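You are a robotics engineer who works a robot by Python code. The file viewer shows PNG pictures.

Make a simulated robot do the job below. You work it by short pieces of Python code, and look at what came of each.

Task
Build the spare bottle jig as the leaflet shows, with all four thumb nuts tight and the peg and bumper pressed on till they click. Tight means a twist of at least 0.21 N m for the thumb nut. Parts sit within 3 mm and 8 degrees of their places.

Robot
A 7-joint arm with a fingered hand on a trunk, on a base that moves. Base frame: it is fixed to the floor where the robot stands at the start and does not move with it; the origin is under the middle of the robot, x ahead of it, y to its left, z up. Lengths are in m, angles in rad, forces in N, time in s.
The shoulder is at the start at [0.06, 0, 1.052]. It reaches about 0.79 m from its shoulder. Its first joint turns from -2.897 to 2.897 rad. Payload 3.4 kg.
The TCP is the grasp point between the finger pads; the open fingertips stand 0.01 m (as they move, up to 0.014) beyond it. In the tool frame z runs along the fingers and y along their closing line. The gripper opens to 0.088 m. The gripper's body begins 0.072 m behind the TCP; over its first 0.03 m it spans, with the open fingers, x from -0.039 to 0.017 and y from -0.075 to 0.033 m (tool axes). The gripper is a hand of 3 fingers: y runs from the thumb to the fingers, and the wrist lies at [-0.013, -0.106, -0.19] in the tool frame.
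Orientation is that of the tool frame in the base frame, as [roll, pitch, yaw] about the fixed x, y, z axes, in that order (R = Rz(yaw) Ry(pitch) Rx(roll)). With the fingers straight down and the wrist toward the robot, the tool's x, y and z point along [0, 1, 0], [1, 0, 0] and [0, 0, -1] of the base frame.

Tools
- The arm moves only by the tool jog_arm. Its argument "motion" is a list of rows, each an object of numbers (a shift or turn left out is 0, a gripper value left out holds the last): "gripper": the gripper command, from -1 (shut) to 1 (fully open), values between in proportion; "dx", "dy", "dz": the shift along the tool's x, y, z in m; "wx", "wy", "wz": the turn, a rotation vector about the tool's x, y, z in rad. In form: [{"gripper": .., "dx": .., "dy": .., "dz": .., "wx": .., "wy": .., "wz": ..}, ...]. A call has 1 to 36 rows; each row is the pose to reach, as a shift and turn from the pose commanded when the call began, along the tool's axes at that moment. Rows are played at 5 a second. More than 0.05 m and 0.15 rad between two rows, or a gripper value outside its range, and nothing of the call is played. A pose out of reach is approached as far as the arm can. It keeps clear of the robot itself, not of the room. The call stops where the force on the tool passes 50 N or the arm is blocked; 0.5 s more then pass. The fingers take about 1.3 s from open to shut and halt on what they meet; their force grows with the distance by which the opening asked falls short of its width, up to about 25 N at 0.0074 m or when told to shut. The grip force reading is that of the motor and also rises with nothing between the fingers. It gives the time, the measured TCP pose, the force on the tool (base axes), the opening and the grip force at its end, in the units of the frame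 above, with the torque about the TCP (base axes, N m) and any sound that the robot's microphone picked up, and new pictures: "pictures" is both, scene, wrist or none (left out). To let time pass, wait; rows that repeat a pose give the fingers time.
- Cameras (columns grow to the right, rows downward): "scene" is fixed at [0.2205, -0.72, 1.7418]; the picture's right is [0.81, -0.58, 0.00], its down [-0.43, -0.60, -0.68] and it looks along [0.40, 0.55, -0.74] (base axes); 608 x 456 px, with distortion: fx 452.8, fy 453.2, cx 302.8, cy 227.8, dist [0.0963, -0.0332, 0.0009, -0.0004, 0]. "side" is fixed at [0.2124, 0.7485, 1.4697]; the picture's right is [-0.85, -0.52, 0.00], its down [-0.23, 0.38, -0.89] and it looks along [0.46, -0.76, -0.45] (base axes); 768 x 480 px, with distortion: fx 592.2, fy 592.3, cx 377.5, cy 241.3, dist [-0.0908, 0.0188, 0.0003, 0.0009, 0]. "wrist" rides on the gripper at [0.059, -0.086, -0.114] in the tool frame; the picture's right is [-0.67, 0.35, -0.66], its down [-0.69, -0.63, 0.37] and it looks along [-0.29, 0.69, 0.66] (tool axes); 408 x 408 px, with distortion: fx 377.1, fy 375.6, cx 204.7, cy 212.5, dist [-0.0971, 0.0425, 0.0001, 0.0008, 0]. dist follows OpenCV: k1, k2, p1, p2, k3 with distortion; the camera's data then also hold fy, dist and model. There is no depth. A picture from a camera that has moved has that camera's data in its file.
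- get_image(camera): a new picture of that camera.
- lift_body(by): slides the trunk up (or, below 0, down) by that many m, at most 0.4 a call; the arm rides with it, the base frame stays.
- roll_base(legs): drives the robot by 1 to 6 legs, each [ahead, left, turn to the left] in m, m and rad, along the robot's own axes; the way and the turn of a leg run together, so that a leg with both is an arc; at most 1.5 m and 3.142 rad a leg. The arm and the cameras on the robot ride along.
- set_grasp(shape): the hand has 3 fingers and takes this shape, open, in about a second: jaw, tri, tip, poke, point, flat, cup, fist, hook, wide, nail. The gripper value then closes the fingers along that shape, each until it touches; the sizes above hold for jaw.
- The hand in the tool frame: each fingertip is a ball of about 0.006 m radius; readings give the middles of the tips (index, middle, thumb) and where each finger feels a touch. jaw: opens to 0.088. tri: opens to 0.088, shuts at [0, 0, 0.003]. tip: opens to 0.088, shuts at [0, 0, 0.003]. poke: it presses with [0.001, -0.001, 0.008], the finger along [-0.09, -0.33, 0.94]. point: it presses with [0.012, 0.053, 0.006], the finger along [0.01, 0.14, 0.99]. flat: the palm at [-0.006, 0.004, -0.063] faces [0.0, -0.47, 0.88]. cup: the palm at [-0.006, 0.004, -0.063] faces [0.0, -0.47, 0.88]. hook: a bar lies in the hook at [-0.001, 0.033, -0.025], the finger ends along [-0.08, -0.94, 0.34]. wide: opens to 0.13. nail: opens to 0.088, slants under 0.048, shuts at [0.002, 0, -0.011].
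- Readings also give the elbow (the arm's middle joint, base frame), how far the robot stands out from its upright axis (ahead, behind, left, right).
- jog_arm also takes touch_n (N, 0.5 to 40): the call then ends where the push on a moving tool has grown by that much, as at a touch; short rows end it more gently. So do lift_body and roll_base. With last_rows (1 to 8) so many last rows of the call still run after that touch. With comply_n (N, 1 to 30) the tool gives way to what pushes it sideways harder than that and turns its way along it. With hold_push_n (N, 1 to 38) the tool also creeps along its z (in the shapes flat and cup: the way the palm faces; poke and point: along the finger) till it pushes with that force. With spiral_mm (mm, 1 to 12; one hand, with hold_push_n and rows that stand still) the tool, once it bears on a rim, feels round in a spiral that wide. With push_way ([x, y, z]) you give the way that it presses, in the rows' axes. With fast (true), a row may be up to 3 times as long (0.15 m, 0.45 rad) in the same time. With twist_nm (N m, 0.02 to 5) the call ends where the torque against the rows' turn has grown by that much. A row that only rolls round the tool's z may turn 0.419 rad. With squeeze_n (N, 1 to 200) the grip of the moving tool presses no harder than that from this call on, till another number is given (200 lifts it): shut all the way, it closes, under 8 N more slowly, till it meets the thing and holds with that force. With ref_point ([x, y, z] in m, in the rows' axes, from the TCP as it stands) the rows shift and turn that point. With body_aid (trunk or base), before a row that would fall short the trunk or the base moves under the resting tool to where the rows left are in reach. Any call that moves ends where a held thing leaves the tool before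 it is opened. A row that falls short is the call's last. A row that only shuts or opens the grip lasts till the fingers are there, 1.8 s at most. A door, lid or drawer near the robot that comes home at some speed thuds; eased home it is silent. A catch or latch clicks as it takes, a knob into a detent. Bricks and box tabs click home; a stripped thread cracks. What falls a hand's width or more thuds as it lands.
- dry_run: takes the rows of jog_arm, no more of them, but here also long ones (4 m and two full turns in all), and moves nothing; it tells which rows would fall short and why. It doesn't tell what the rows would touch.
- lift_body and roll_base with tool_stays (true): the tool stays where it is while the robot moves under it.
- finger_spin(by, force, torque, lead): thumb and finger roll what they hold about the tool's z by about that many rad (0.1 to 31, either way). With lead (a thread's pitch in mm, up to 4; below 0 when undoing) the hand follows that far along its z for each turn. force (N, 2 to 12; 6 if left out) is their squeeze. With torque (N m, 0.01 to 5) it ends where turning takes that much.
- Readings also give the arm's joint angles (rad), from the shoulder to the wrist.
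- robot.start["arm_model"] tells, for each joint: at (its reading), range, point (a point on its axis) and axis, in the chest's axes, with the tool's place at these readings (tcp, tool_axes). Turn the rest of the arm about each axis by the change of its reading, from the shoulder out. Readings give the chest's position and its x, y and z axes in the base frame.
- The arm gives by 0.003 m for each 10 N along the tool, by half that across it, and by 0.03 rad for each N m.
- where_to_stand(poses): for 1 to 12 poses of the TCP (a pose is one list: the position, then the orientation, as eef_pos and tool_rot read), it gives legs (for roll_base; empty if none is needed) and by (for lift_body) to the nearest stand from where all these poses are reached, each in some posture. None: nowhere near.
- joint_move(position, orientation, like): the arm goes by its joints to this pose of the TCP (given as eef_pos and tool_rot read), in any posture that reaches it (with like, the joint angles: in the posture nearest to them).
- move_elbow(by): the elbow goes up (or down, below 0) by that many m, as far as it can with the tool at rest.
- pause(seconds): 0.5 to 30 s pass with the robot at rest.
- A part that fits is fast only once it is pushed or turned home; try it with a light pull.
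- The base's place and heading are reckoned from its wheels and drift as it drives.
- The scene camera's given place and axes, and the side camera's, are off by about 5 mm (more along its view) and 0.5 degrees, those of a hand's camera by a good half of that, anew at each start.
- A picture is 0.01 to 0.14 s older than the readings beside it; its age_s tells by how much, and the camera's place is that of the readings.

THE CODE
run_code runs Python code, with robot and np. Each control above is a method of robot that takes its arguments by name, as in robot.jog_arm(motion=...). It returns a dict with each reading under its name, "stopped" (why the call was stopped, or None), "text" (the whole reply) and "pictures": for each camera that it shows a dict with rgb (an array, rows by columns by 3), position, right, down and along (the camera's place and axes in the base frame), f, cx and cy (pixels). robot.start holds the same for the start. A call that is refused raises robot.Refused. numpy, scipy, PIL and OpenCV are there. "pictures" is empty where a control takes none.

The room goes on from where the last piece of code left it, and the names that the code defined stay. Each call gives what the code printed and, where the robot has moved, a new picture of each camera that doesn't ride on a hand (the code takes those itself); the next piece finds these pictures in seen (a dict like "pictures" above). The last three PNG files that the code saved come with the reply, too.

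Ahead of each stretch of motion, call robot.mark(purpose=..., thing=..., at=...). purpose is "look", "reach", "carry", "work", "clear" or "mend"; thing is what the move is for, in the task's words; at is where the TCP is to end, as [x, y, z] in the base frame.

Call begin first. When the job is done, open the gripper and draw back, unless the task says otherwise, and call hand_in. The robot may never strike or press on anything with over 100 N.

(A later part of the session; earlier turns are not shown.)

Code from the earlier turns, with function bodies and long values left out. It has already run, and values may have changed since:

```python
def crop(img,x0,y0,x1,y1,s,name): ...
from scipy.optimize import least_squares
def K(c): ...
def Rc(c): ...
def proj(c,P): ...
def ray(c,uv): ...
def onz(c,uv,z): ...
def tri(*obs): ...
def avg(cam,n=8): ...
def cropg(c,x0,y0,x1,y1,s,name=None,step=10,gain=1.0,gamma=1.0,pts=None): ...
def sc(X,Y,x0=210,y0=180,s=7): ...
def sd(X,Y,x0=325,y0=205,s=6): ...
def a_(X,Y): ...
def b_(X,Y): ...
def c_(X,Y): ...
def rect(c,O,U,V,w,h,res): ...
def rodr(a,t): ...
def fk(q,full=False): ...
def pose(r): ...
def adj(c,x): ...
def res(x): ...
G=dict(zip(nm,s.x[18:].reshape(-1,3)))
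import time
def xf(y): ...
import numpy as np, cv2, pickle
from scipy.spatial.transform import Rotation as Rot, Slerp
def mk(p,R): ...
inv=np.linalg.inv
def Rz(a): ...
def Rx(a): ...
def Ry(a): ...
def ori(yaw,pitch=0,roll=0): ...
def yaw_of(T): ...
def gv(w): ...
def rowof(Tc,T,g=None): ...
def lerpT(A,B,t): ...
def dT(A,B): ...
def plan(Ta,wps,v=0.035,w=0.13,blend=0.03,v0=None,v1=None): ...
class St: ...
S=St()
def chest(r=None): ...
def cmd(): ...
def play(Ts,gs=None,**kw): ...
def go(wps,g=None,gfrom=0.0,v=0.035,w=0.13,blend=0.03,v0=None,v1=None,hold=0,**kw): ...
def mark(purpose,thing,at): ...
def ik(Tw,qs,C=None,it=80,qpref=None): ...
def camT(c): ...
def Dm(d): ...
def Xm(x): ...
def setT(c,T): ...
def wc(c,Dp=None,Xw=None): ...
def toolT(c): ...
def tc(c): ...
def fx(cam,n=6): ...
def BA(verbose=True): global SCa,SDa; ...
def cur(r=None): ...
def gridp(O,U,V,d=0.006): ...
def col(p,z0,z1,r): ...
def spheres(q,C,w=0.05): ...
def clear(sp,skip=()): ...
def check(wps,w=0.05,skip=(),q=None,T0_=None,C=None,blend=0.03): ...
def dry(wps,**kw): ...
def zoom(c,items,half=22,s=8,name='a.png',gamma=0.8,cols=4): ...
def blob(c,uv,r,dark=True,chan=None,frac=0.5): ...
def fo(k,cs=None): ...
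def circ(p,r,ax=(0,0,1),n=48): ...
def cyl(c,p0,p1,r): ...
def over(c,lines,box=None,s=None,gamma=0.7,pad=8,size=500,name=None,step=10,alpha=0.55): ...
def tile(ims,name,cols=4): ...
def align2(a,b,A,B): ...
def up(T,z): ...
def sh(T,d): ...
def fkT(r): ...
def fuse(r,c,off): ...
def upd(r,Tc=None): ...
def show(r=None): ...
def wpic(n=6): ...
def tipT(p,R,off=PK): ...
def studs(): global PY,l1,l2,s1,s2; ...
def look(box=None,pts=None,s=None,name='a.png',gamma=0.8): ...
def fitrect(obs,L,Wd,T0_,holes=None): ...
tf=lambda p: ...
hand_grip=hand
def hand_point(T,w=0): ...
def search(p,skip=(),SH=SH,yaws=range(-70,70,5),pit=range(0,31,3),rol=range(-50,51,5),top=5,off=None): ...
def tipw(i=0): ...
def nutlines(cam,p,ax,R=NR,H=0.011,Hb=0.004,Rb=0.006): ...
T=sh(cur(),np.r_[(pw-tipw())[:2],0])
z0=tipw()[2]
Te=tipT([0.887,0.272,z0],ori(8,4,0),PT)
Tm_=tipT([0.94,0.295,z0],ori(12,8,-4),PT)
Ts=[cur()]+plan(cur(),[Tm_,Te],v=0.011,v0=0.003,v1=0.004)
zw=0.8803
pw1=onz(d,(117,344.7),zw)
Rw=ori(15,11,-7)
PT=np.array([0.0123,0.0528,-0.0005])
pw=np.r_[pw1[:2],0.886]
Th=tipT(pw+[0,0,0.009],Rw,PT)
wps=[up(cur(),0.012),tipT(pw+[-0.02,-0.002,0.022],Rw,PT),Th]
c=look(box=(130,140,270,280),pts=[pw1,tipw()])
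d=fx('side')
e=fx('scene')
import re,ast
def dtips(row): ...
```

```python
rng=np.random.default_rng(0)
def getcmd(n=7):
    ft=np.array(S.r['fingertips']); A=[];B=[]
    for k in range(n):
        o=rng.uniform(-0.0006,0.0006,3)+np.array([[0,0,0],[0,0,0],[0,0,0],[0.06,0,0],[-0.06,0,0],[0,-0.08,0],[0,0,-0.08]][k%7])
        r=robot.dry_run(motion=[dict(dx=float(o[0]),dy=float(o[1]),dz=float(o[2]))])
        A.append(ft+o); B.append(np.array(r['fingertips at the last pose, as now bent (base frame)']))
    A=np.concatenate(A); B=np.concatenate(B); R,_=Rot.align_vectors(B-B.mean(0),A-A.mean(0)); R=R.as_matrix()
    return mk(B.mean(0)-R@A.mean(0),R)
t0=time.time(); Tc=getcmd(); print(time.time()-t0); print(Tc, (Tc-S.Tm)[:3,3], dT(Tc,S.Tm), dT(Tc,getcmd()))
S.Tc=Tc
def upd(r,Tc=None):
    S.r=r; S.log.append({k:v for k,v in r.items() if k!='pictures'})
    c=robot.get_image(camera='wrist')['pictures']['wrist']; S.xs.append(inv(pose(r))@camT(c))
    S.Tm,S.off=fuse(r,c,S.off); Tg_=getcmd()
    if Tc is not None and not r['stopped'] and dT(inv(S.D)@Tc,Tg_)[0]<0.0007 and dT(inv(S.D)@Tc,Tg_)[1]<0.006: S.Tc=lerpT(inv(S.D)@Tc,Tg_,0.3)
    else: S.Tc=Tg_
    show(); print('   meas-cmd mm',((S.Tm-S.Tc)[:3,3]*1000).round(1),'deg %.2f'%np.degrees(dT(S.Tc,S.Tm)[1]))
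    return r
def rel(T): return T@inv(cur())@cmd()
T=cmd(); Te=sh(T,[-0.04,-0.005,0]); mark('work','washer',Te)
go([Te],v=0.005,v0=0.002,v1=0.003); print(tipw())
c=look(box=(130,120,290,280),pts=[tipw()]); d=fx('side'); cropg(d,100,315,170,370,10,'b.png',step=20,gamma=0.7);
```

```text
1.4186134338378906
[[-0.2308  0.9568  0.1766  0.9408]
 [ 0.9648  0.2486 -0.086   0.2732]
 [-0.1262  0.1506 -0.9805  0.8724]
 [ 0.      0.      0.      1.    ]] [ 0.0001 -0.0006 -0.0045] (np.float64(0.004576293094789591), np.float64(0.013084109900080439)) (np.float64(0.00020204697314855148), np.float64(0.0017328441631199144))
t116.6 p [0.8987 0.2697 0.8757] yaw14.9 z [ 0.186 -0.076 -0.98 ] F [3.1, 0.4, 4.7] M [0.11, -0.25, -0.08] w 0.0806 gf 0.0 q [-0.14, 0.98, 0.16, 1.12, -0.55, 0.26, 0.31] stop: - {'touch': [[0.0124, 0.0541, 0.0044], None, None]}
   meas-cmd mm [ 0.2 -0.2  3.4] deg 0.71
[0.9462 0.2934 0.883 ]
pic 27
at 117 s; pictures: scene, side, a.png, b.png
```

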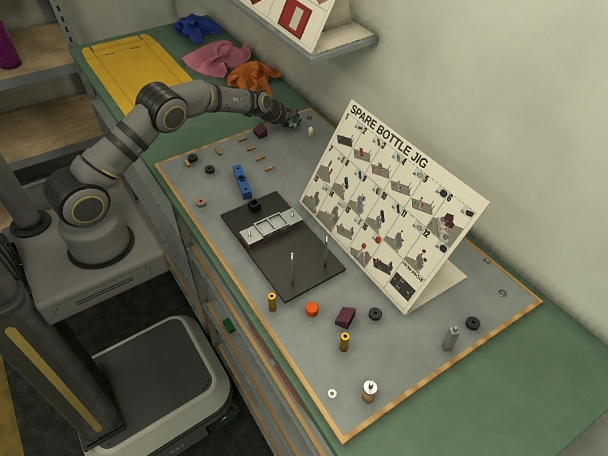

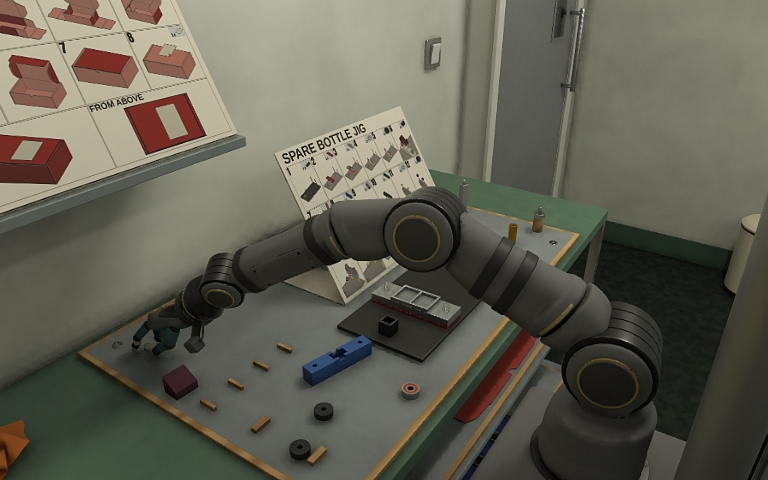

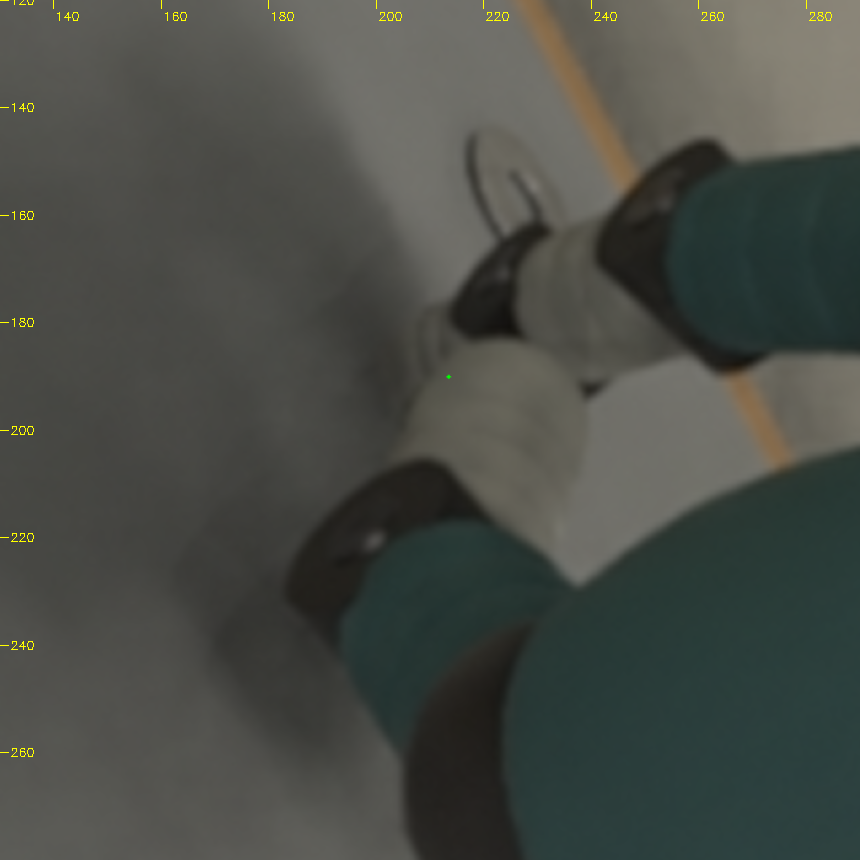

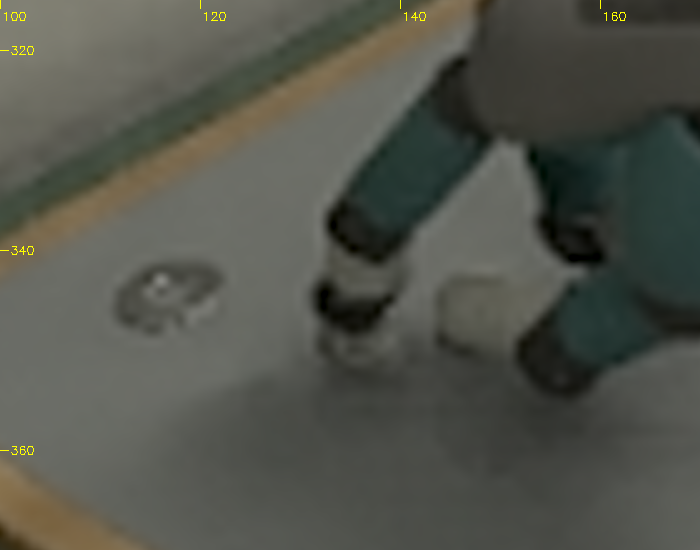

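```python
e=fx('scene'); pw1,er=tri((c,(227.3,155.5)),(d,(116.8,344.7))); print(pw1,er,onz(d,(116.8,344.7),0.8803),onz(c,(227.3,155.5),0.8803))
pw1=onz(d,(116.8,344.7),0.8803)
Rw=cmd()[:3,:3]; PT=np.array([0.0123,0.0528,-0.0005]); pw=np.r_[pw1[:2]+[0.001,0.0002],0.8855]
mark('mend','washer',tipT(pw,Rw,PT))
go([up(cmd(),0.018),tipT(pw+[0,0,0.014],Rw,PT),tipT(pw+[0,0,0.003],Rw,PT)],v=0.014,v0=0.006,v1=0.002,blend=0.006); print(tipw(),pw)
c=look(box=(150,140,270,260),pts=[pw1,tipw()]); d=fx('side'); e=fx('scene')
tile([over(cc,[circ(tipw(),0.006,tipw()-cc['position']),circ(pw1,0.009)],size=450,pad=8) for cc in (d,e)],'b.png')
```

```text
[0.9895 0.3022 0.88  ] [array([0.1, 0. ]), array([-0.,  0.])] [0.9891 0.3024 0.8803] [0.9887 0.3023 0.8803]
t119.0 p [0.9425 0.2778 0.8823] yaw14.9 z [ 0.176 -0.081 -0.981] F [0.6, 0.3, 0.0] M [-0.03, 0.02, 0.0] w 0.0806 gf 0.1 q [-0.14, 1.26, 0.3, 0.59, -0.5, 0.52, 0.11] stop: - {}
   meas-cmd mm [-0.1  0.4  0.7] deg 0.17
[0.9895 0.3022 0.8891] [0.9901 0.3026 0.8855]
pic 28
at 119 s; pictures: scene, side, a.png, b.png
```

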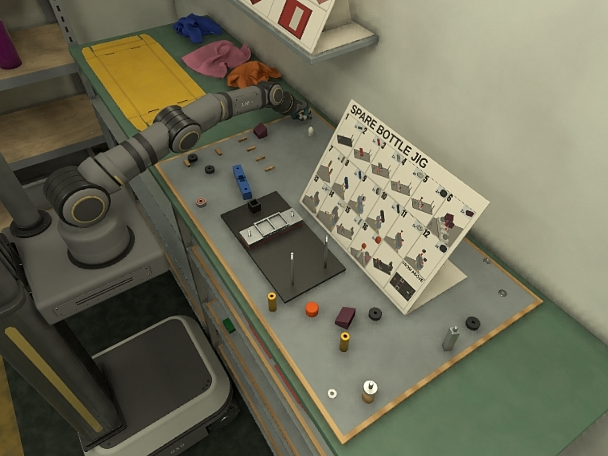

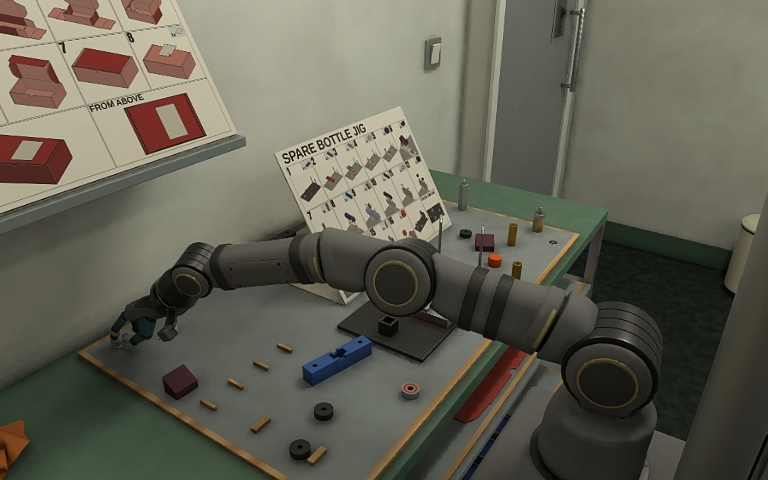

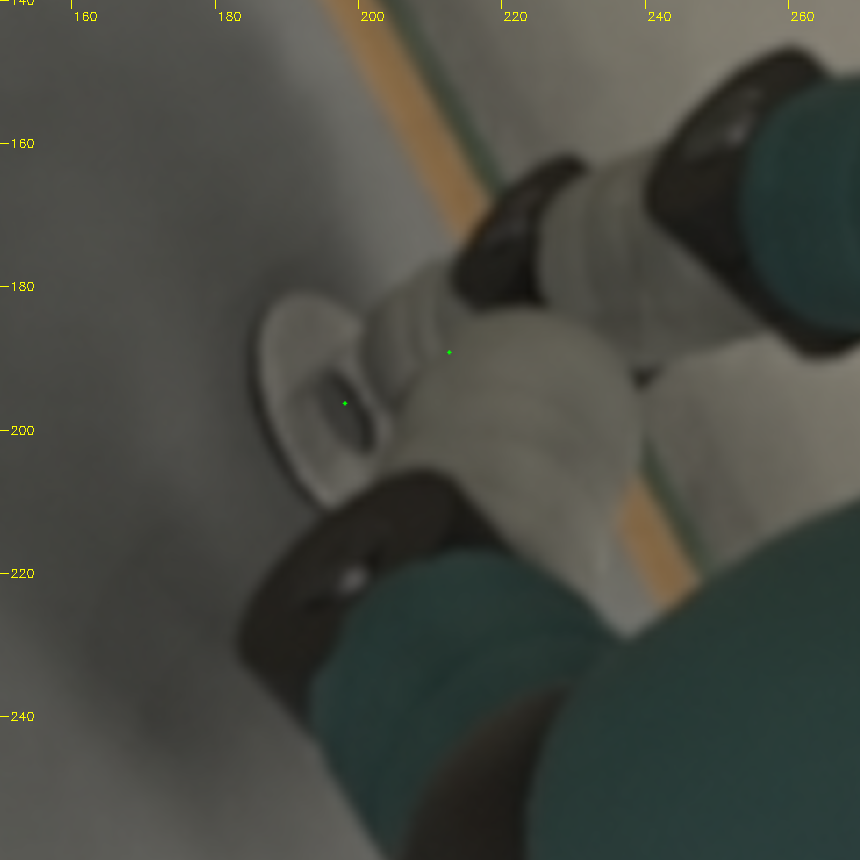

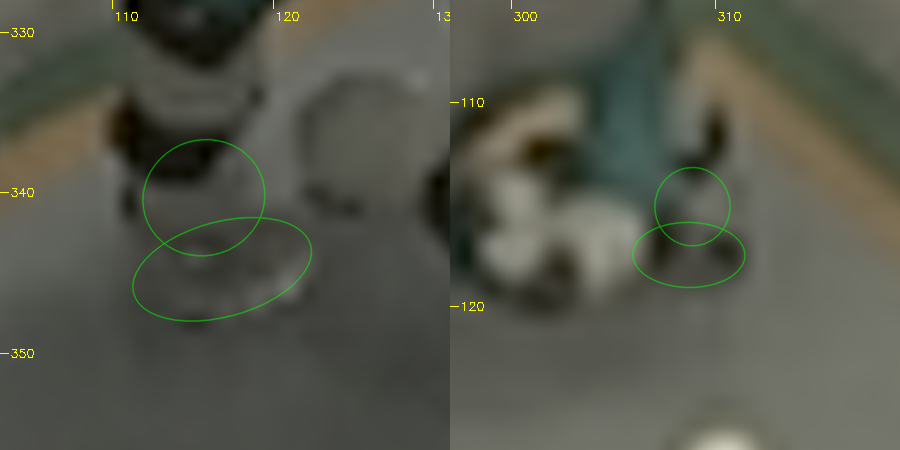

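```python
T=cmd(); Tp=sh(T,[0.0005,0,-0.0075]); Te=sh(Tp,[-0.04,-0.005,0]); mark('work','washer',Te)
Ts=[lerpT(T,Tp,t) for t in (0.3,0.6,0.85,1,1)]+plan(Tp,[Te],v=0.005,v0=0.0015,v1=0.003)
play(Ts); print(tipw())
c=look(box=(130,120,290,280),pts=[tipw()]); d=fx('side'); cropg(d,100,315,170,370,10,'b.png',step=20,gamma=0.7);
```

```text
t122.5 p [0.9039 0.2722 0.877 ] yaw14.8 z [ 0.187 -0.076 -0.98 ] F [1.3, 0.1, 5.4] M [0.12, -0.2, -0.05] w 0.0806 gf 0.0 q [-0.14, 1.0, 0.17, 1.08, -0.53, 0.28, 0.29] stop: - {'touch': [[0.015, 0.0564, 0.0032], None, None]}
   meas-cmd mm [ 0.3 -0.3  2.8] deg 0.39
[0.9511 0.2963 0.8845]
pic 29
at 123 s; pictures: scene, side, a.png, b.png
```

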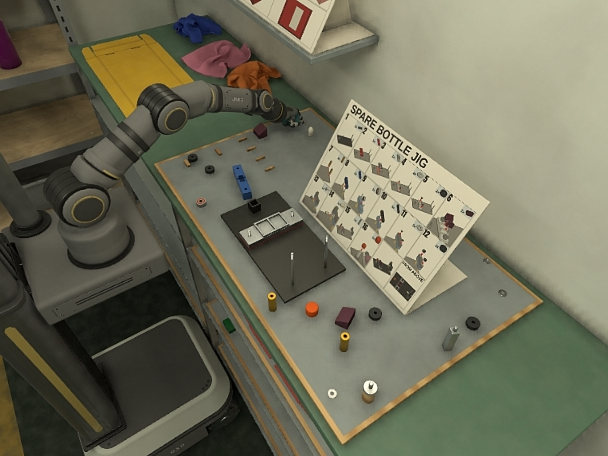

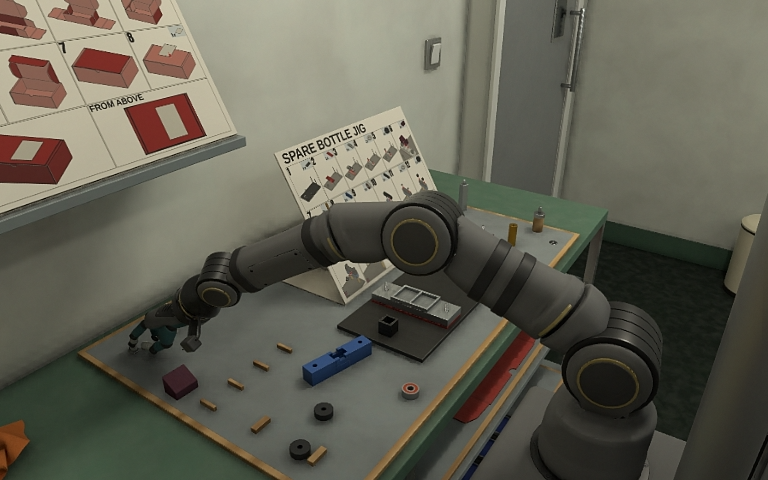

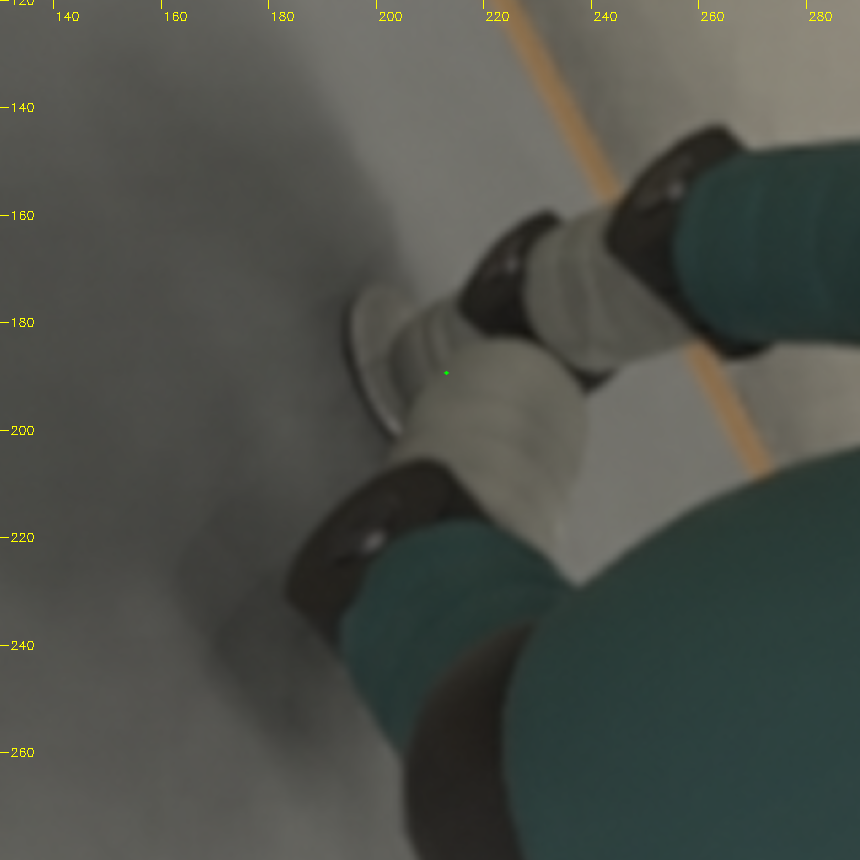

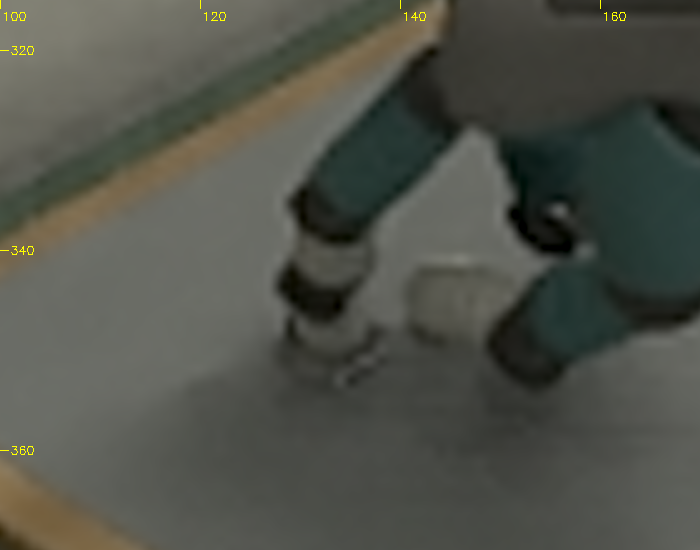

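```python
T=cmd(); tp=tipw(); Tm_=sh(T,[-0.02,-0.008,0]); Te=sh(T,np.r_[np.array([0.892,0.262])-tp[:2],0]); check([Tm_,Te])
mark('work','washer',Te)
go([Tm_,Te],v=0.007,v0=0.002,v1=0.003); print(tipw()); G['washA']=np.r_[tipw()[:2],0.8803]
c=look(box=(130,120,290,280),pts=[tipw()])
print('cap'); out=search(np.r_[G['caph1'][:2],0.9045],yaws=range(-80,-30,5),pit=range(0,31,3),rol=range(0,56,5),top=8);
```

```text
rows 4 ikerr 0.0000 q [-0.16  0.75  0.04  1.53 -0.55  0.07  0.38] [(0.01, 'table', 'iDIP', 0), (0.022, 'wedgeL', 'thMCP', 1), (0.028, 'peg', 'mPIP', 0), (0.089, 'blue', 'cam', 3)]
t125.5 p [0.8435 0.2391 0.8764] yaw14.9 z [ 0.182 -0.078 -0.98 ] F [1.3, 1.3, 3.8] M [0.08, -0.2, 0.02] w 0.0806 gf 0.1 q [-0.15, 0.74, 0.05, 1.52, -0.54, 0.07, 0.36] stop: - {'touch': [[0.0127, 0.0519, 0.0039], None, None]}
   meas-cmd mm [-0.4  1.   1.9] deg 0.49
[0.8905 0.2631 0.8834]
pic 30
cap
(np.float64(0.0098), -80, 6, 50, np.float64(0.562), [(0.01, 'cap', 'iDIP'), (0.01, 'table', 'mPIP'), (0.023, 'leaf', 'wrist')])
(0.0095, -50, 27, 10, np.float64(0.562), [(0.01, 'cap', 'iDIP'), (0.011, 'table', 'mDIP'), (0.019, 'leaf', 'wrist')])
(0.009, -80, 3, 50, np.float64(0.562), [(0.01, 'cap', 'iDIP'), (0.011, 'table', 'mPIP'), (0.018, 'leaf', 'wrist')])
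(0.009, -55, 27, 15, np.float64(0.562), [(0.009, 'table', 'mDIP'), (0.01, 'cap', 'iDIP'), (0.023, 'wall', 'iDIP')])
(0.009, -45, 30, 5, np.float64(0.558), [(0.009, 'cap', 'iDIP'), (0.01, 'table', 'mDIP'), (0.018, 'leaf', 'wrist')])
(np.float64(0.0088), -70, 15, 35, np.float64(0.563), [(0.011, 'cap', 'iDIP'), (0.011, 'table', 'mDIP'), (0.019, 'leaf', 'wrist')])
(0.008, -80, 9, 50, np.float64(0.562), [(0.008, 'table', 'mPIP'), (0.009, 'cap', 'iDIP'), (0.028, 'leaf', 'wrist')])
(0.008, -75, 12, 45, np.float64(0.558), [(0.008, 'table', 'mDIP'), (0.01, 'cap', 'iDIP'), (0.018, 'leaf', 'wrist')])
at 126 s; pictures: scene, side, a.png
```

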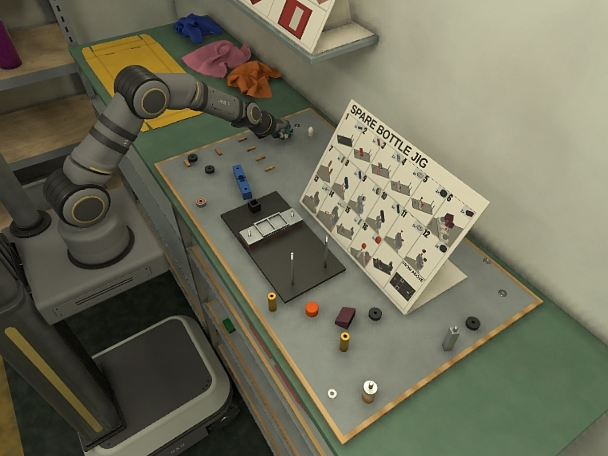

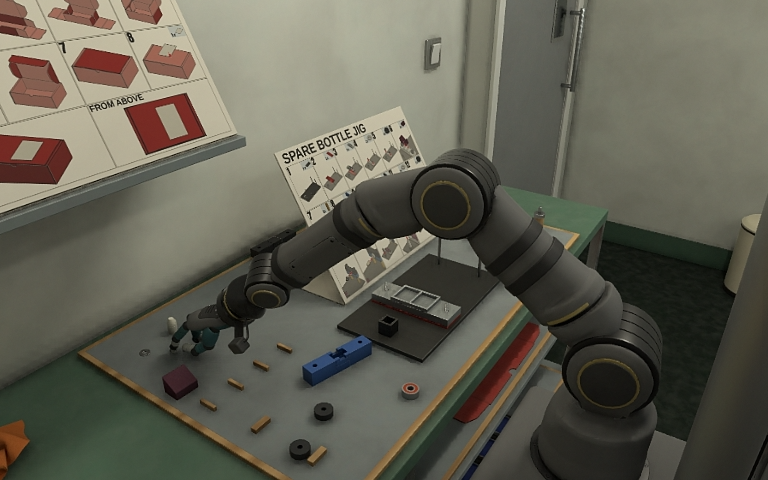

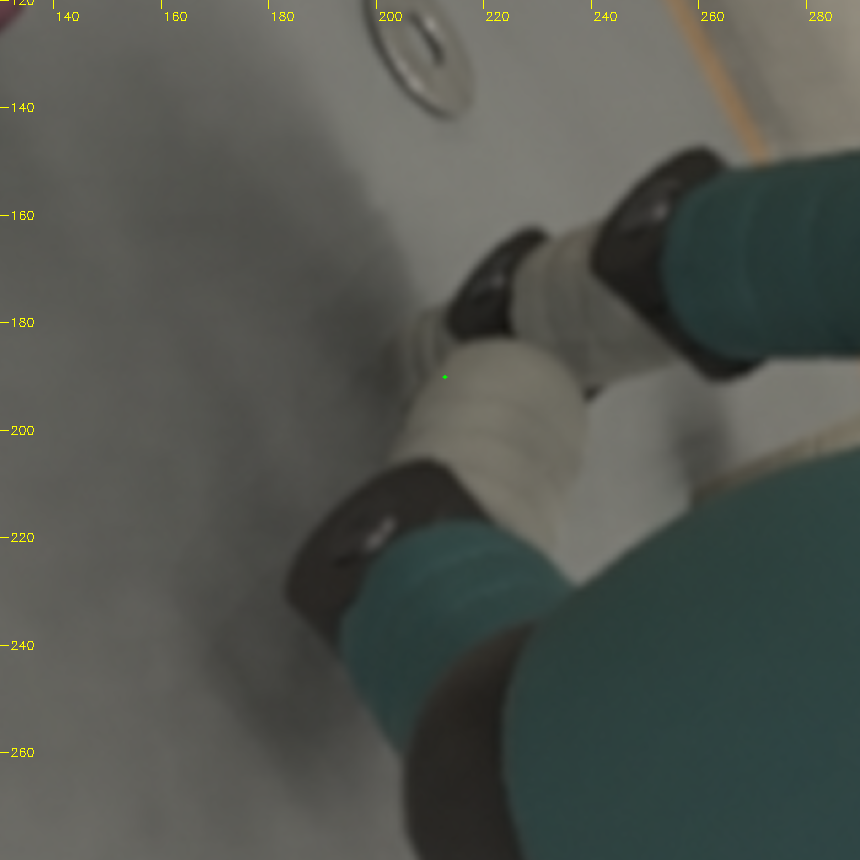

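```python
d=fx('side'); cropg(d,130,340,160,365,14,'b.png',step=5,gamma=0.7)
pw1=onz(c,(209.3,127.2),0.8803); print(pw1,proj(d,pw1))
Rw=ori(14,7,-3); pw=np.r_[pw1[:2]+[0.001,0.0003],0.8855]
mark('mend','washer',tipT(pw,Rw,PT))
go([up(cmd(),0.018),tipT(pw+[0,0,0.014],Rw,PT),tipT(pw+[0,0,0.003],Rw,PT)],v=0.014,v0=0.006,v1=0.002,blend=0.006); print(tipw(),pw)
c=look(box=(150,140,270,260),pts=[pw1,tipw()])
```

```text
[0.9322 0.2911 0.8803] [[144.3292 352.4611]]
t127.9 p [0.885  0.2674 0.8825] yaw14.2 z [ 0.132 -0.023 -0.991] F [1.3, 0.4, -0.3] M [-0.02, -0.01, 0.01] w 0.0806 gf 0.1 q [-0.06, 0.93, 0.26, 1.18, -0.49, 0.3, 0.24] stop: - {}
   meas-cmd mm [-0.3  0.6  0.3] deg 0.25
[0.9324 0.2908 0.8884] [0.9332 0.2914 0.8855]
pic 31
at 128 s; pictures: scene, side, b.png, a.png
```

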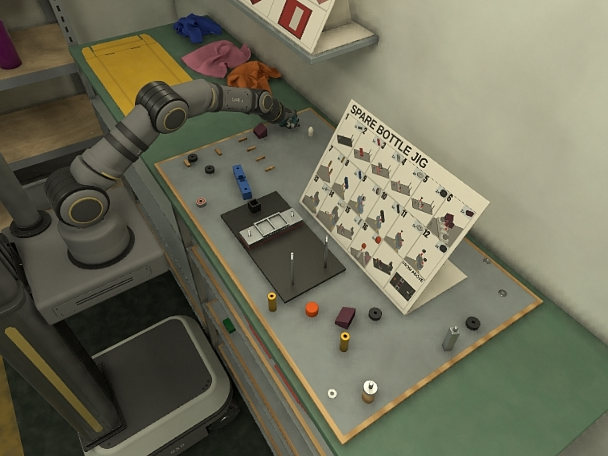

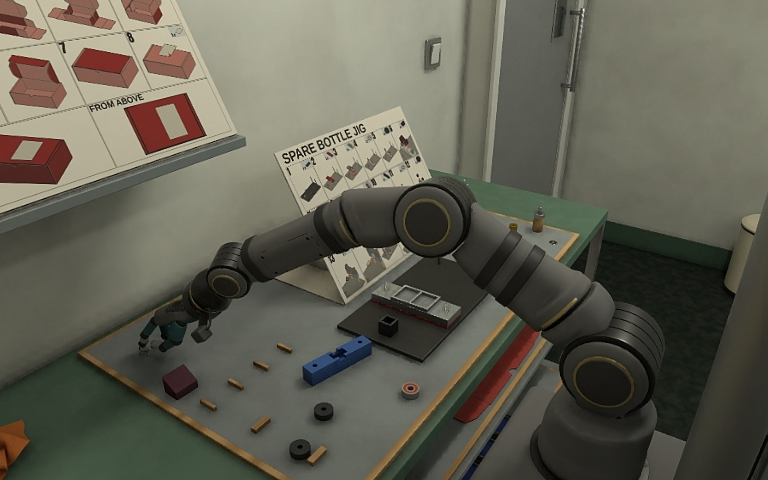

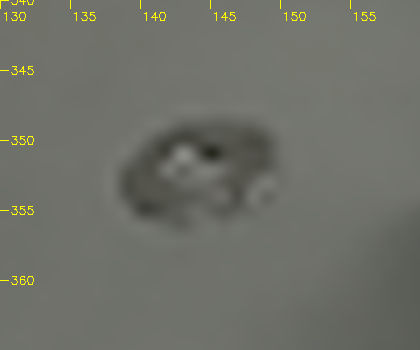

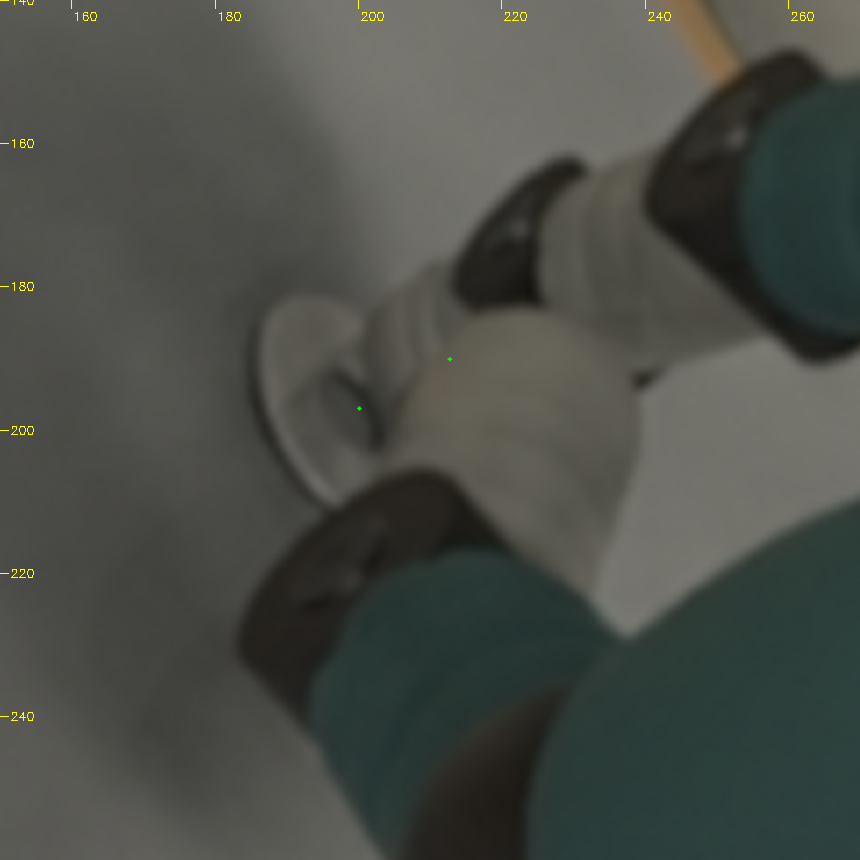

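```python
T=cmd(); Tp=sh(T,[0.0005,0,-0.007]); Te=sh(Tp,[-0.038,-0.009,0]); mark('work','washer',Te)
Ts=[lerpT(T,Tp,t) for t in (0.3,0.6,0.85,1,1)]+plan(Tp,[Te],v=0.004,v0=0.0015,v1=0.003)
play(Ts); print(tipw())
c=look(box=(130,120,290,280),pts=[tipw()])
```

```text
t131.6 p [0.8482 0.258  0.878 ] yaw14.2 z [ 0.141 -0.019 -0.99 ] F [1.4, 0.2, 4.1] M [0.15, -0.18, -0.05] w 0.0 gf 0.1 q [-0.08, 0.78, 0.18, 1.44, -0.49, 0.16, 0.31] stop: - {'touch': [[0.0125, 0.0533, 0.0044], None, None]}
   meas-cmd mm [0.4 0.2 2.7] deg 0.60
[0.8954 0.2823 0.8842]
pic 32
at 132 s; pictures: scene, side, a.png
```

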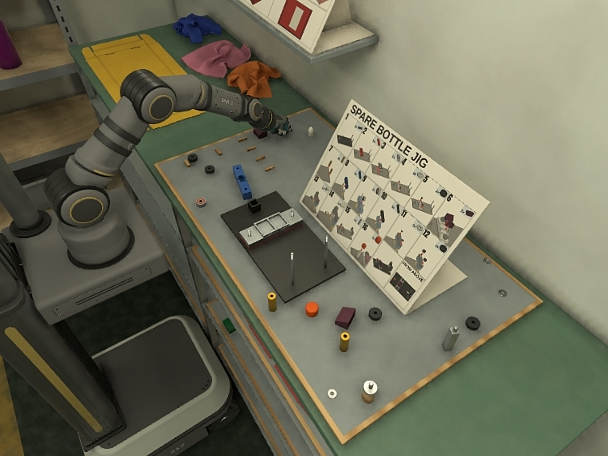

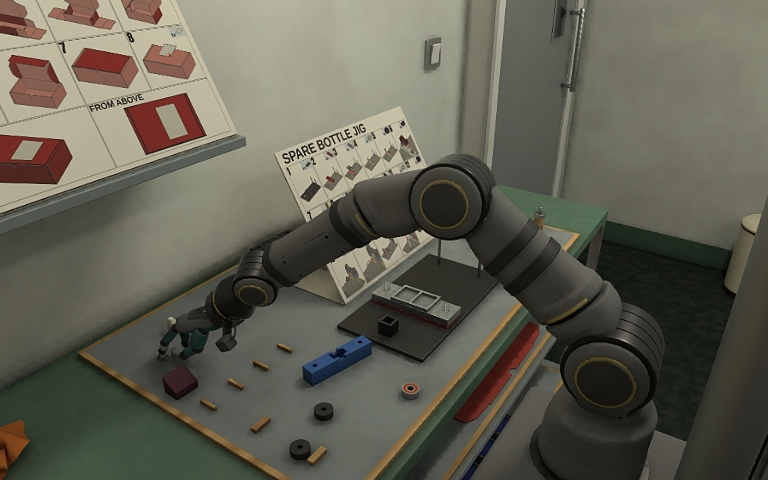

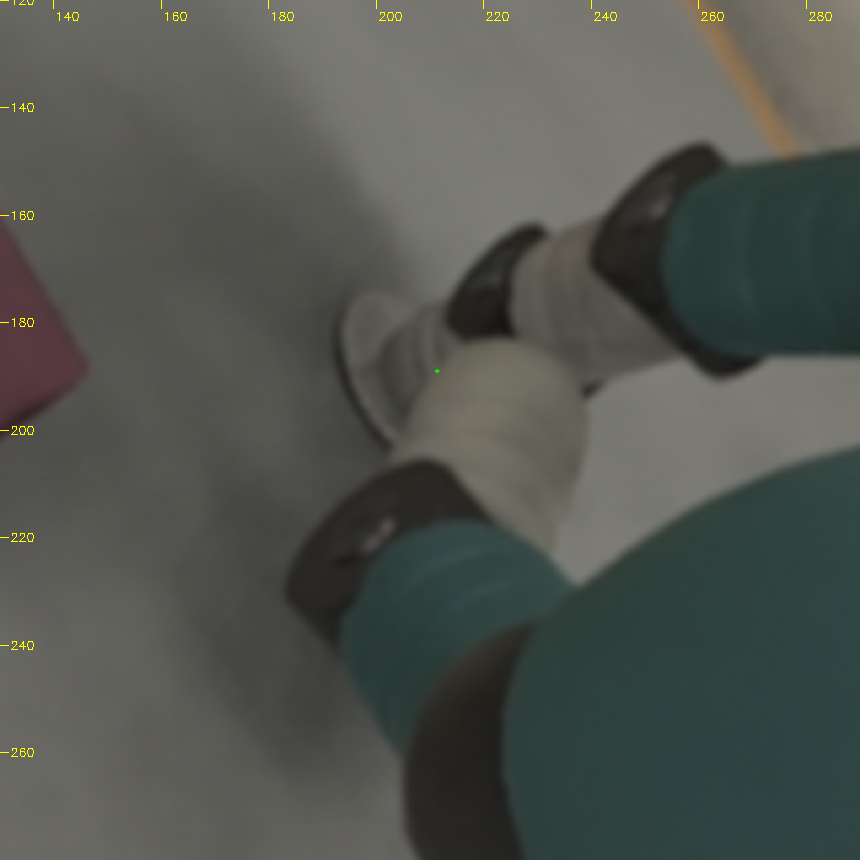

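```python
hand=hand_grip
pw=np.r_[tipw()[:2]+[0.0005,0],0.8803]; Rw=ori(12,0,0)
Th=mk([pw[0],pw[1],0.915],Rw); mark('reach','washer',[pw[0],pw[1],0.875])
go([up(cmd(),0.02),mk([pw[0]-0.005,pw[1]-0.001,0.92],ori(12,2,0))],v=0.02,v0=0.008,blend=0.01)
r=robot.set_grasp(shape='nail'); upd(r)
go([mk([pw[0],pw[1],0.905],Rw),mk([pw[0],pw[1],0.887],Rw)],g=gv(0.028),v=0.007,v1=0.004,hold=1); print(S.r['fingertips'])
c=look(box=(100,180,300,400),pts=[pw,tipw(0),tipw(2)]); d=fx('side')
tile([over(d,[circ(tipw(i),0.006,tipw(i)-d['position']) for i in (0,2)]+[circ(pw,0.009)],size=600,pad=12)],'b.png')
```

```text
t133.4 p [0.8906 0.2811 0.9215] yaw11.8 z [ 0.031  0.004 -0.999] F [-0.3, -0.3, -0.1] M [0.02, 0.01, 0.0] w 0.0 gf 0.1 q [-0.04, 0.99, 0.4, 0.93, -0.48, 0.6, 0.2] stop: - {}
   meas-cmd mm [-0.2 -0.2  1.5] deg 0.33
t134.3 p [0.8902 0.2816 0.9207] yaw11.8 z [ 0.033  0.005 -0.999] F [0.0, -0.3, 0.4] M [-0.03, -0.03, 0.01] w 0.0812 gf 0.0 q [-0.04, 0.99, 0.4, 0.93, -0.48, 0.6, 0.2] stop: - {}
   meas-cmd mm [1.3 1.3 0.7] deg 1.20
t136.7 p [0.8973 0.2843 0.8882] yaw12.3 z [ 0.025  0.009 -1.   ] F [0.6, 0.6, 0.1] M [0.01, -0.01, -0.01] w 0.0288 gf 0.0 q [-0.05, 1.09, 0.39, 0.87, -0.48, 0.58, 0.18] stop: - {}
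   meas-cmd mm [-1.   0.8  0.8] deg 0.18
[[0.0009, 0.0205, -0.0108], [-0.0065, -0.0026, -0.0384], [0.0006, -0.0208, -0.0118]]
pic 33
at 137 s; pictures: scene, side, a.png, b.png
```

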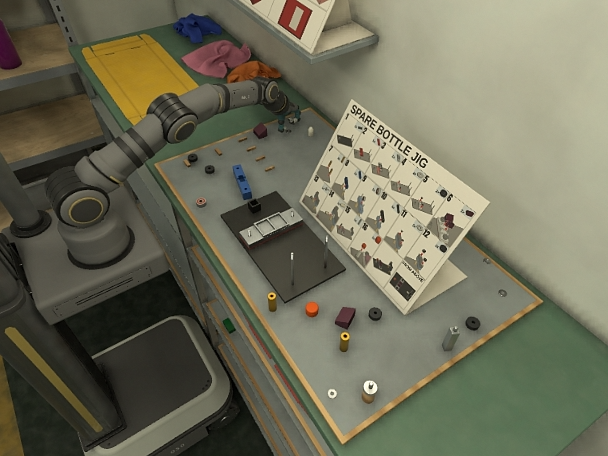

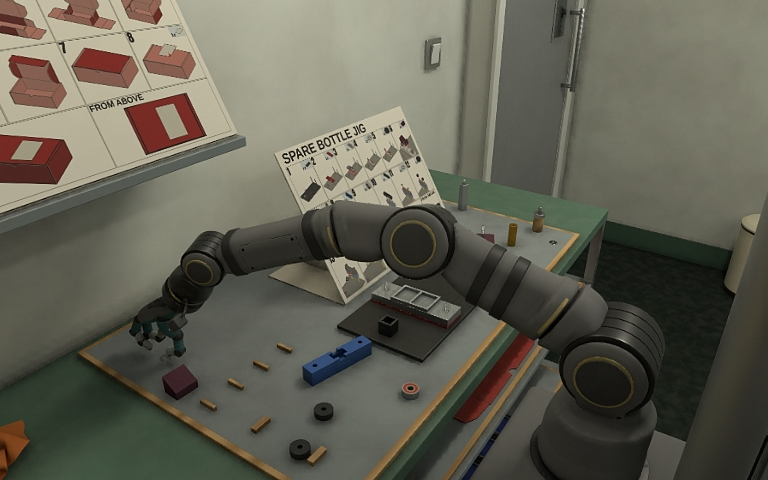

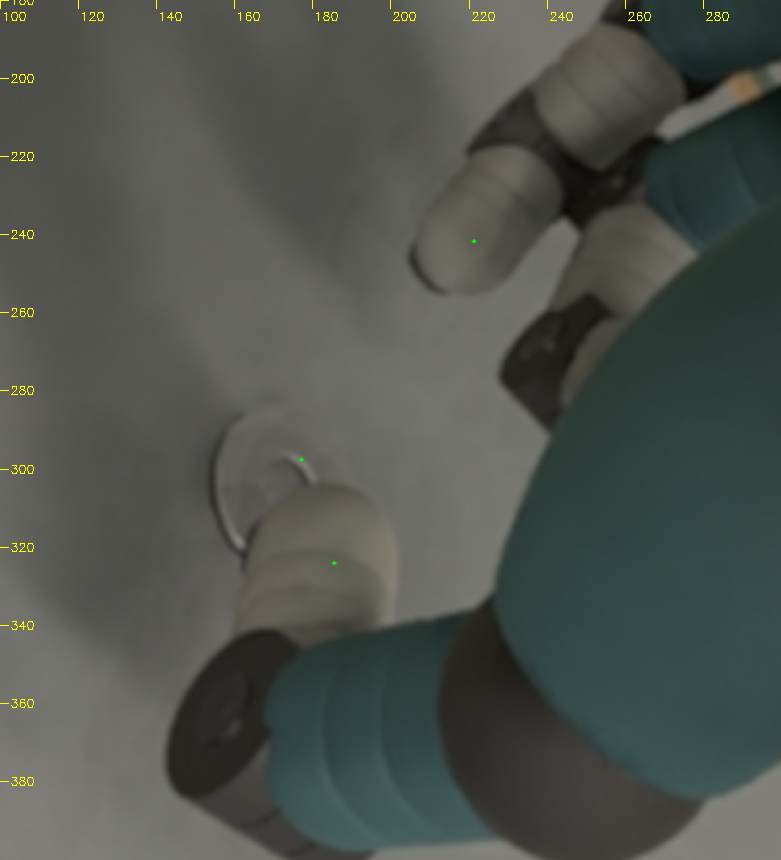

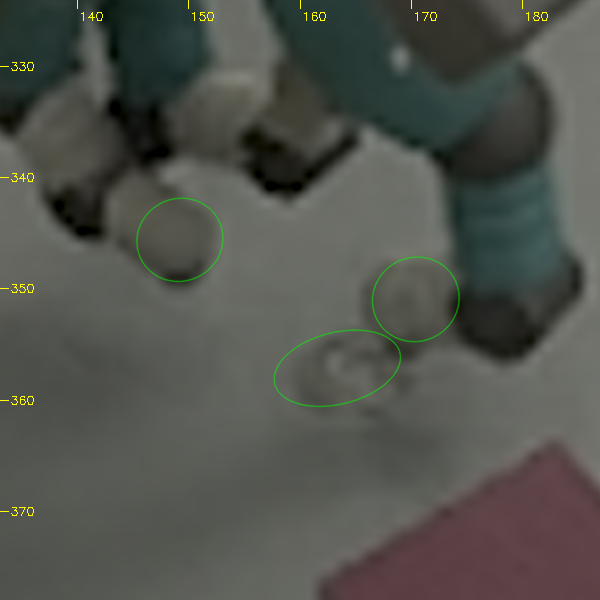

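```python
def getcmd(n=8):
    ft=np.array(S.r['fingertips']); O=[];B=[]
    for k in range(n):
        o=rng.uniform(-0.0006,0.0006,3)+np.array([[0,0,0],[0,0,0.1],[0,0.1,0],[0.1,0,0],[-0.1,0,0],[0,-0.1,0],[0,0,-0.1],[0,0,0]][k%8])
        r=robot.dry_run(motion=[dict(dx=float(o[0]),dy=float(o[1]),dz=float(o[2]))])
        O.append(o); B.append(np.array(r['fingertips at the last pose, as now bent (base frame)']))
    O=np.array(O); B=np.array(B); Bm=B.mean(1); R=Rot.align_vectors(Bm-Bm.mean(0),O-O.mean(0))[0].as_matrix()
    ps=B.mean(0)-(ft+O.mean(0))@R.T; S.spread=np.abs(ps-ps.mean(0)).max()
    return mk(np.median(ps,0),R)
def upd(r,Tc=None):
    S.r=r; S.log.append({k:v for k,v in r.items() if k!='pictures'})
    c=robot.get_image(camera='wrist')['pictures']['wrist']; S.xs.append(inv(pose(r))@camT(c))
    S.Tm,S.off=fuse(r,c,S.off); Tg_=getcmd()
    if Tc is not None and not r['stopped'] and dT(inv(S.D)@Tc,Tg_)[0]<0.0007+S.spread*2 and dT(inv(S.D)@Tc,Tg_)[1]<0.006: S.Tc=lerpT(inv(S.D)@Tc,Tg_,0.3 if S.spread<0.0005 else 0)
    else: S.Tc=Tg_
    show(); print('   meas-cmd mm',((S.Tm-S.Tc)[:3,3]*1000).round(1),'deg %.2f'%np.degrees(dT(S.Tc,S.Tm)[1]),'spread %.1f'%(S.spread*1000))
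    return r
def shape(s):
    r=robot.set_grasp(shape=s); upd(r,cmd()); return r
def fitcirc(cam,uvs,z,r=None):
    P=onz(cam,uvs,z)[:,:2]
    f=lambda x: np.linalg.norm(P-x[:2],axis=1)-(x[2] if r is None else r)
    s=least_squares(f,np.r_[P.mean(0),0.009]); print('circle r %.4f rms %.2f mm'%(s.x[2] if r is None else r,1000*np.std(f(s.x)))); return np.r_[s.x[:2],z]
cv=lambda X,Y,x0=100,y0=180,s=860/220:(x0+X/s,y0+Y/s)
pw=fitcirc(c,[cv(*u) for u in [(262,404),(232,422),(217,470),(224,515),(243,548),(310,430),(350,478)]],0.8803,0.009); print(pw,onz(d,(164.3,357.8),0.8803))
def tipmid(): return (tipw(0)+tipw(2))/2
T=sh(cmd(),np.r_[(pw-tipmid())[:2],0])
r=play([up(T,-z) for z in (0.003,0.006,0.009,0.011,0.0125,0.014,0.0155,0.017,0.0185)],touch_n=2.5); print(tipw(0),tipw(2))
mark('work','washer',cur())
r=play([cmd()]*2,hold_push_n=3)
c=look(box=(120,200,280,360),pts=[pw,tipw(0),tipw(2)])
```

```text
circle r 0.0090 rms 0.51 mm
[0.8918 0.2812 0.8803] [0.893  0.2827 0.8803]
t139.0 p [0.8931 0.281  0.8747] yaw12.3 z [ 0.025  0.01  -1.   ] F [-0.2, -0.5, 0.8] M [-0.02, 0.03, 0.03] w 0.0285 gf 0.1 q [-0.04, 1.08, 0.38, 0.92, -0.48, 0.53, 0.2] stop: stopped in row 8: the force on the tool changed by as much as was asked; the commanded pos {'touch': [None, None, [0.0012, -0.021, -0.0045]]}
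   meas-cmd mm [-0.   1.1  0.7] deg 0.15 spread 0.6
[0.9127 0.2861 0.886 ] [0.8721 0.2774 0.8867]
t139.8 p [0.8927 0.2808 0.8747] yaw12.3 z [ 0.025  0.009 -1.   ] F [0.7, 0.0, 3.4] M [-0.04, 0.07, 0.0] w 0.0284 gf 0.1 q [-0.04, 1.08, 0.38, 0.92, -0.48, 0.52, 0.2] stop: - {'mean force': [-0.51, 0.57, 1.9], 'touch': [None, None, [0.0, -0.0189, -0.0049]]}
   meas-cmd mm [-0.3  0.9  1.4] deg 0.18 spread 0.7
pic 34
at 140 s; pictures: scene, side, a.png
```

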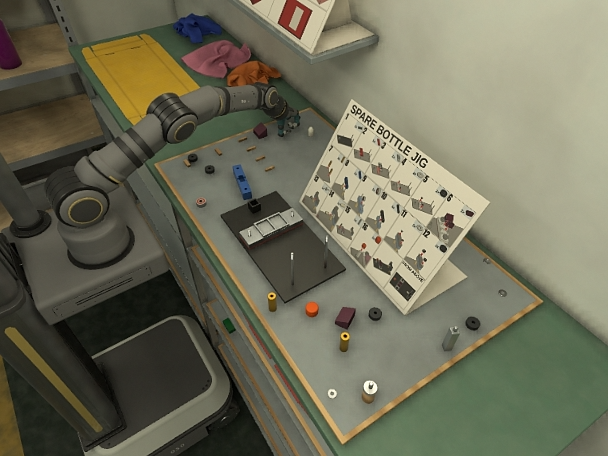

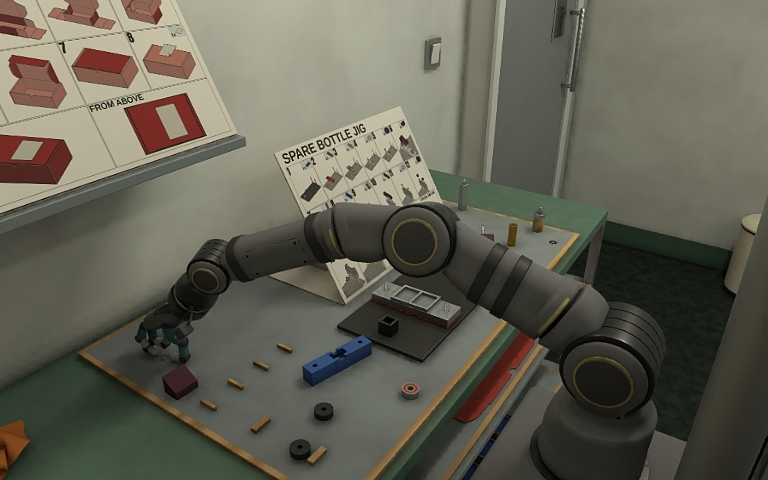

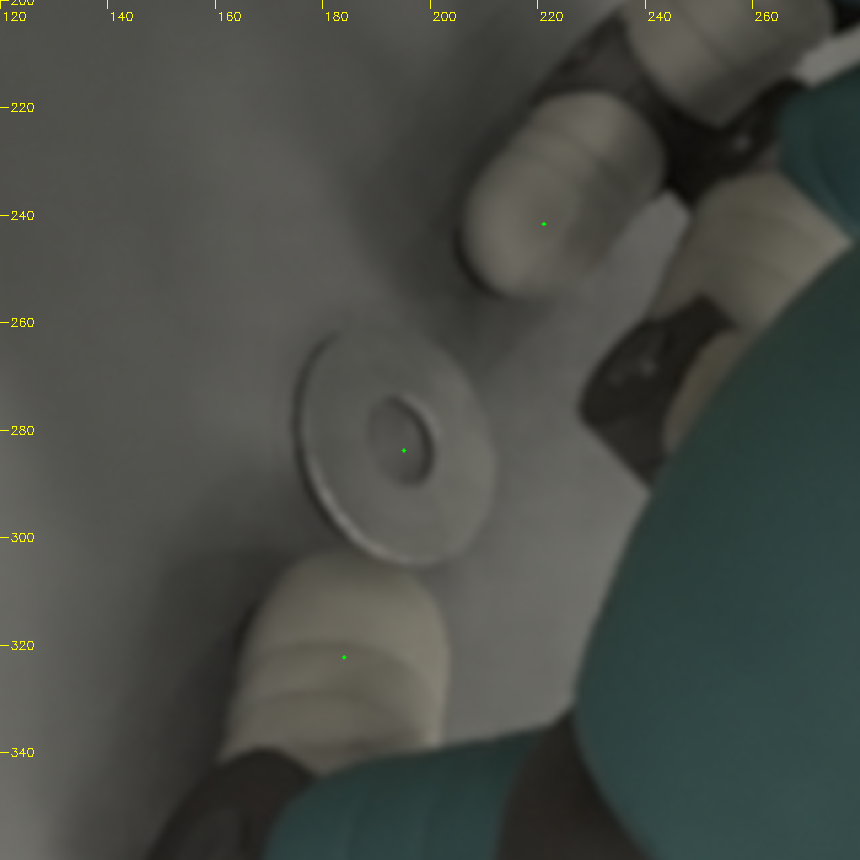

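```python
r=play([cmd()]*3,[-1]*3,hold_push_n=3,squeeze_n=5); print(r['fingertips'])
c=look(box=(120,200,280,360),s=4,name='b.png')
T=cmd(); mark('carry','washer',[0.673,-0.051,0.915])
r=play([up(T,z) for z in (0.004,0.011,0.019,0.027)]); print(r['fingertips'])
c=look(box=(120,200,280,360))
```

```text
t141.2 p [0.8934 0.2801 0.8754] yaw12.3 z [ 0.026  0.01  -1.   ] F [0.0, -0.9, 2.8] M [0.0, -0.01, 0.02] w 0.0127 gf 5.4 q [-0.04, 1.08, 0.38, 0.92, -0.48, 0.52, 0.19] stop: - {'mean force': [-0.43, 0.01, 2.87], 'touch': [[0.0037, 0.0063, -0.0051], None, [0.0021, -0.0102, -0.0059]]}
   meas-cmd mm [-0.  -0.5  2.4] deg 0.23 spread 0.7
[[0.0025, 0.0106, -0.0102], [-0.0065, -0.0025, -0.0422], [0.0016, -0.0151, -0.0127]]
pic 35
t142.5 p [0.8936 0.281  0.9009] yaw12.3 z [ 0.024  0.009 -1.   ] F [0.6, 0.6, -0.1] M [0.0, -0.03, 0.0] w 0.0116 gf 5.1 q [-0.04, 1.04, 0.39, 0.91, -0.47, 0.58, 0.18] stop: - {'touch': [[0.0023, 0.0072, -0.0053], None, [0.002, -0.0113, -0.0046]]}
   meas-cmd mm [0.1 0.5 0.8] deg 0.16 spread 0.3
[[0.0027, 0.0097, -0.0095], [-0.007, -0.0034, -0.047], [0.0015, -0.0159, -0.0109]]
pic 36
at 143 s; pictures: scene, side, b.png, a.png
```

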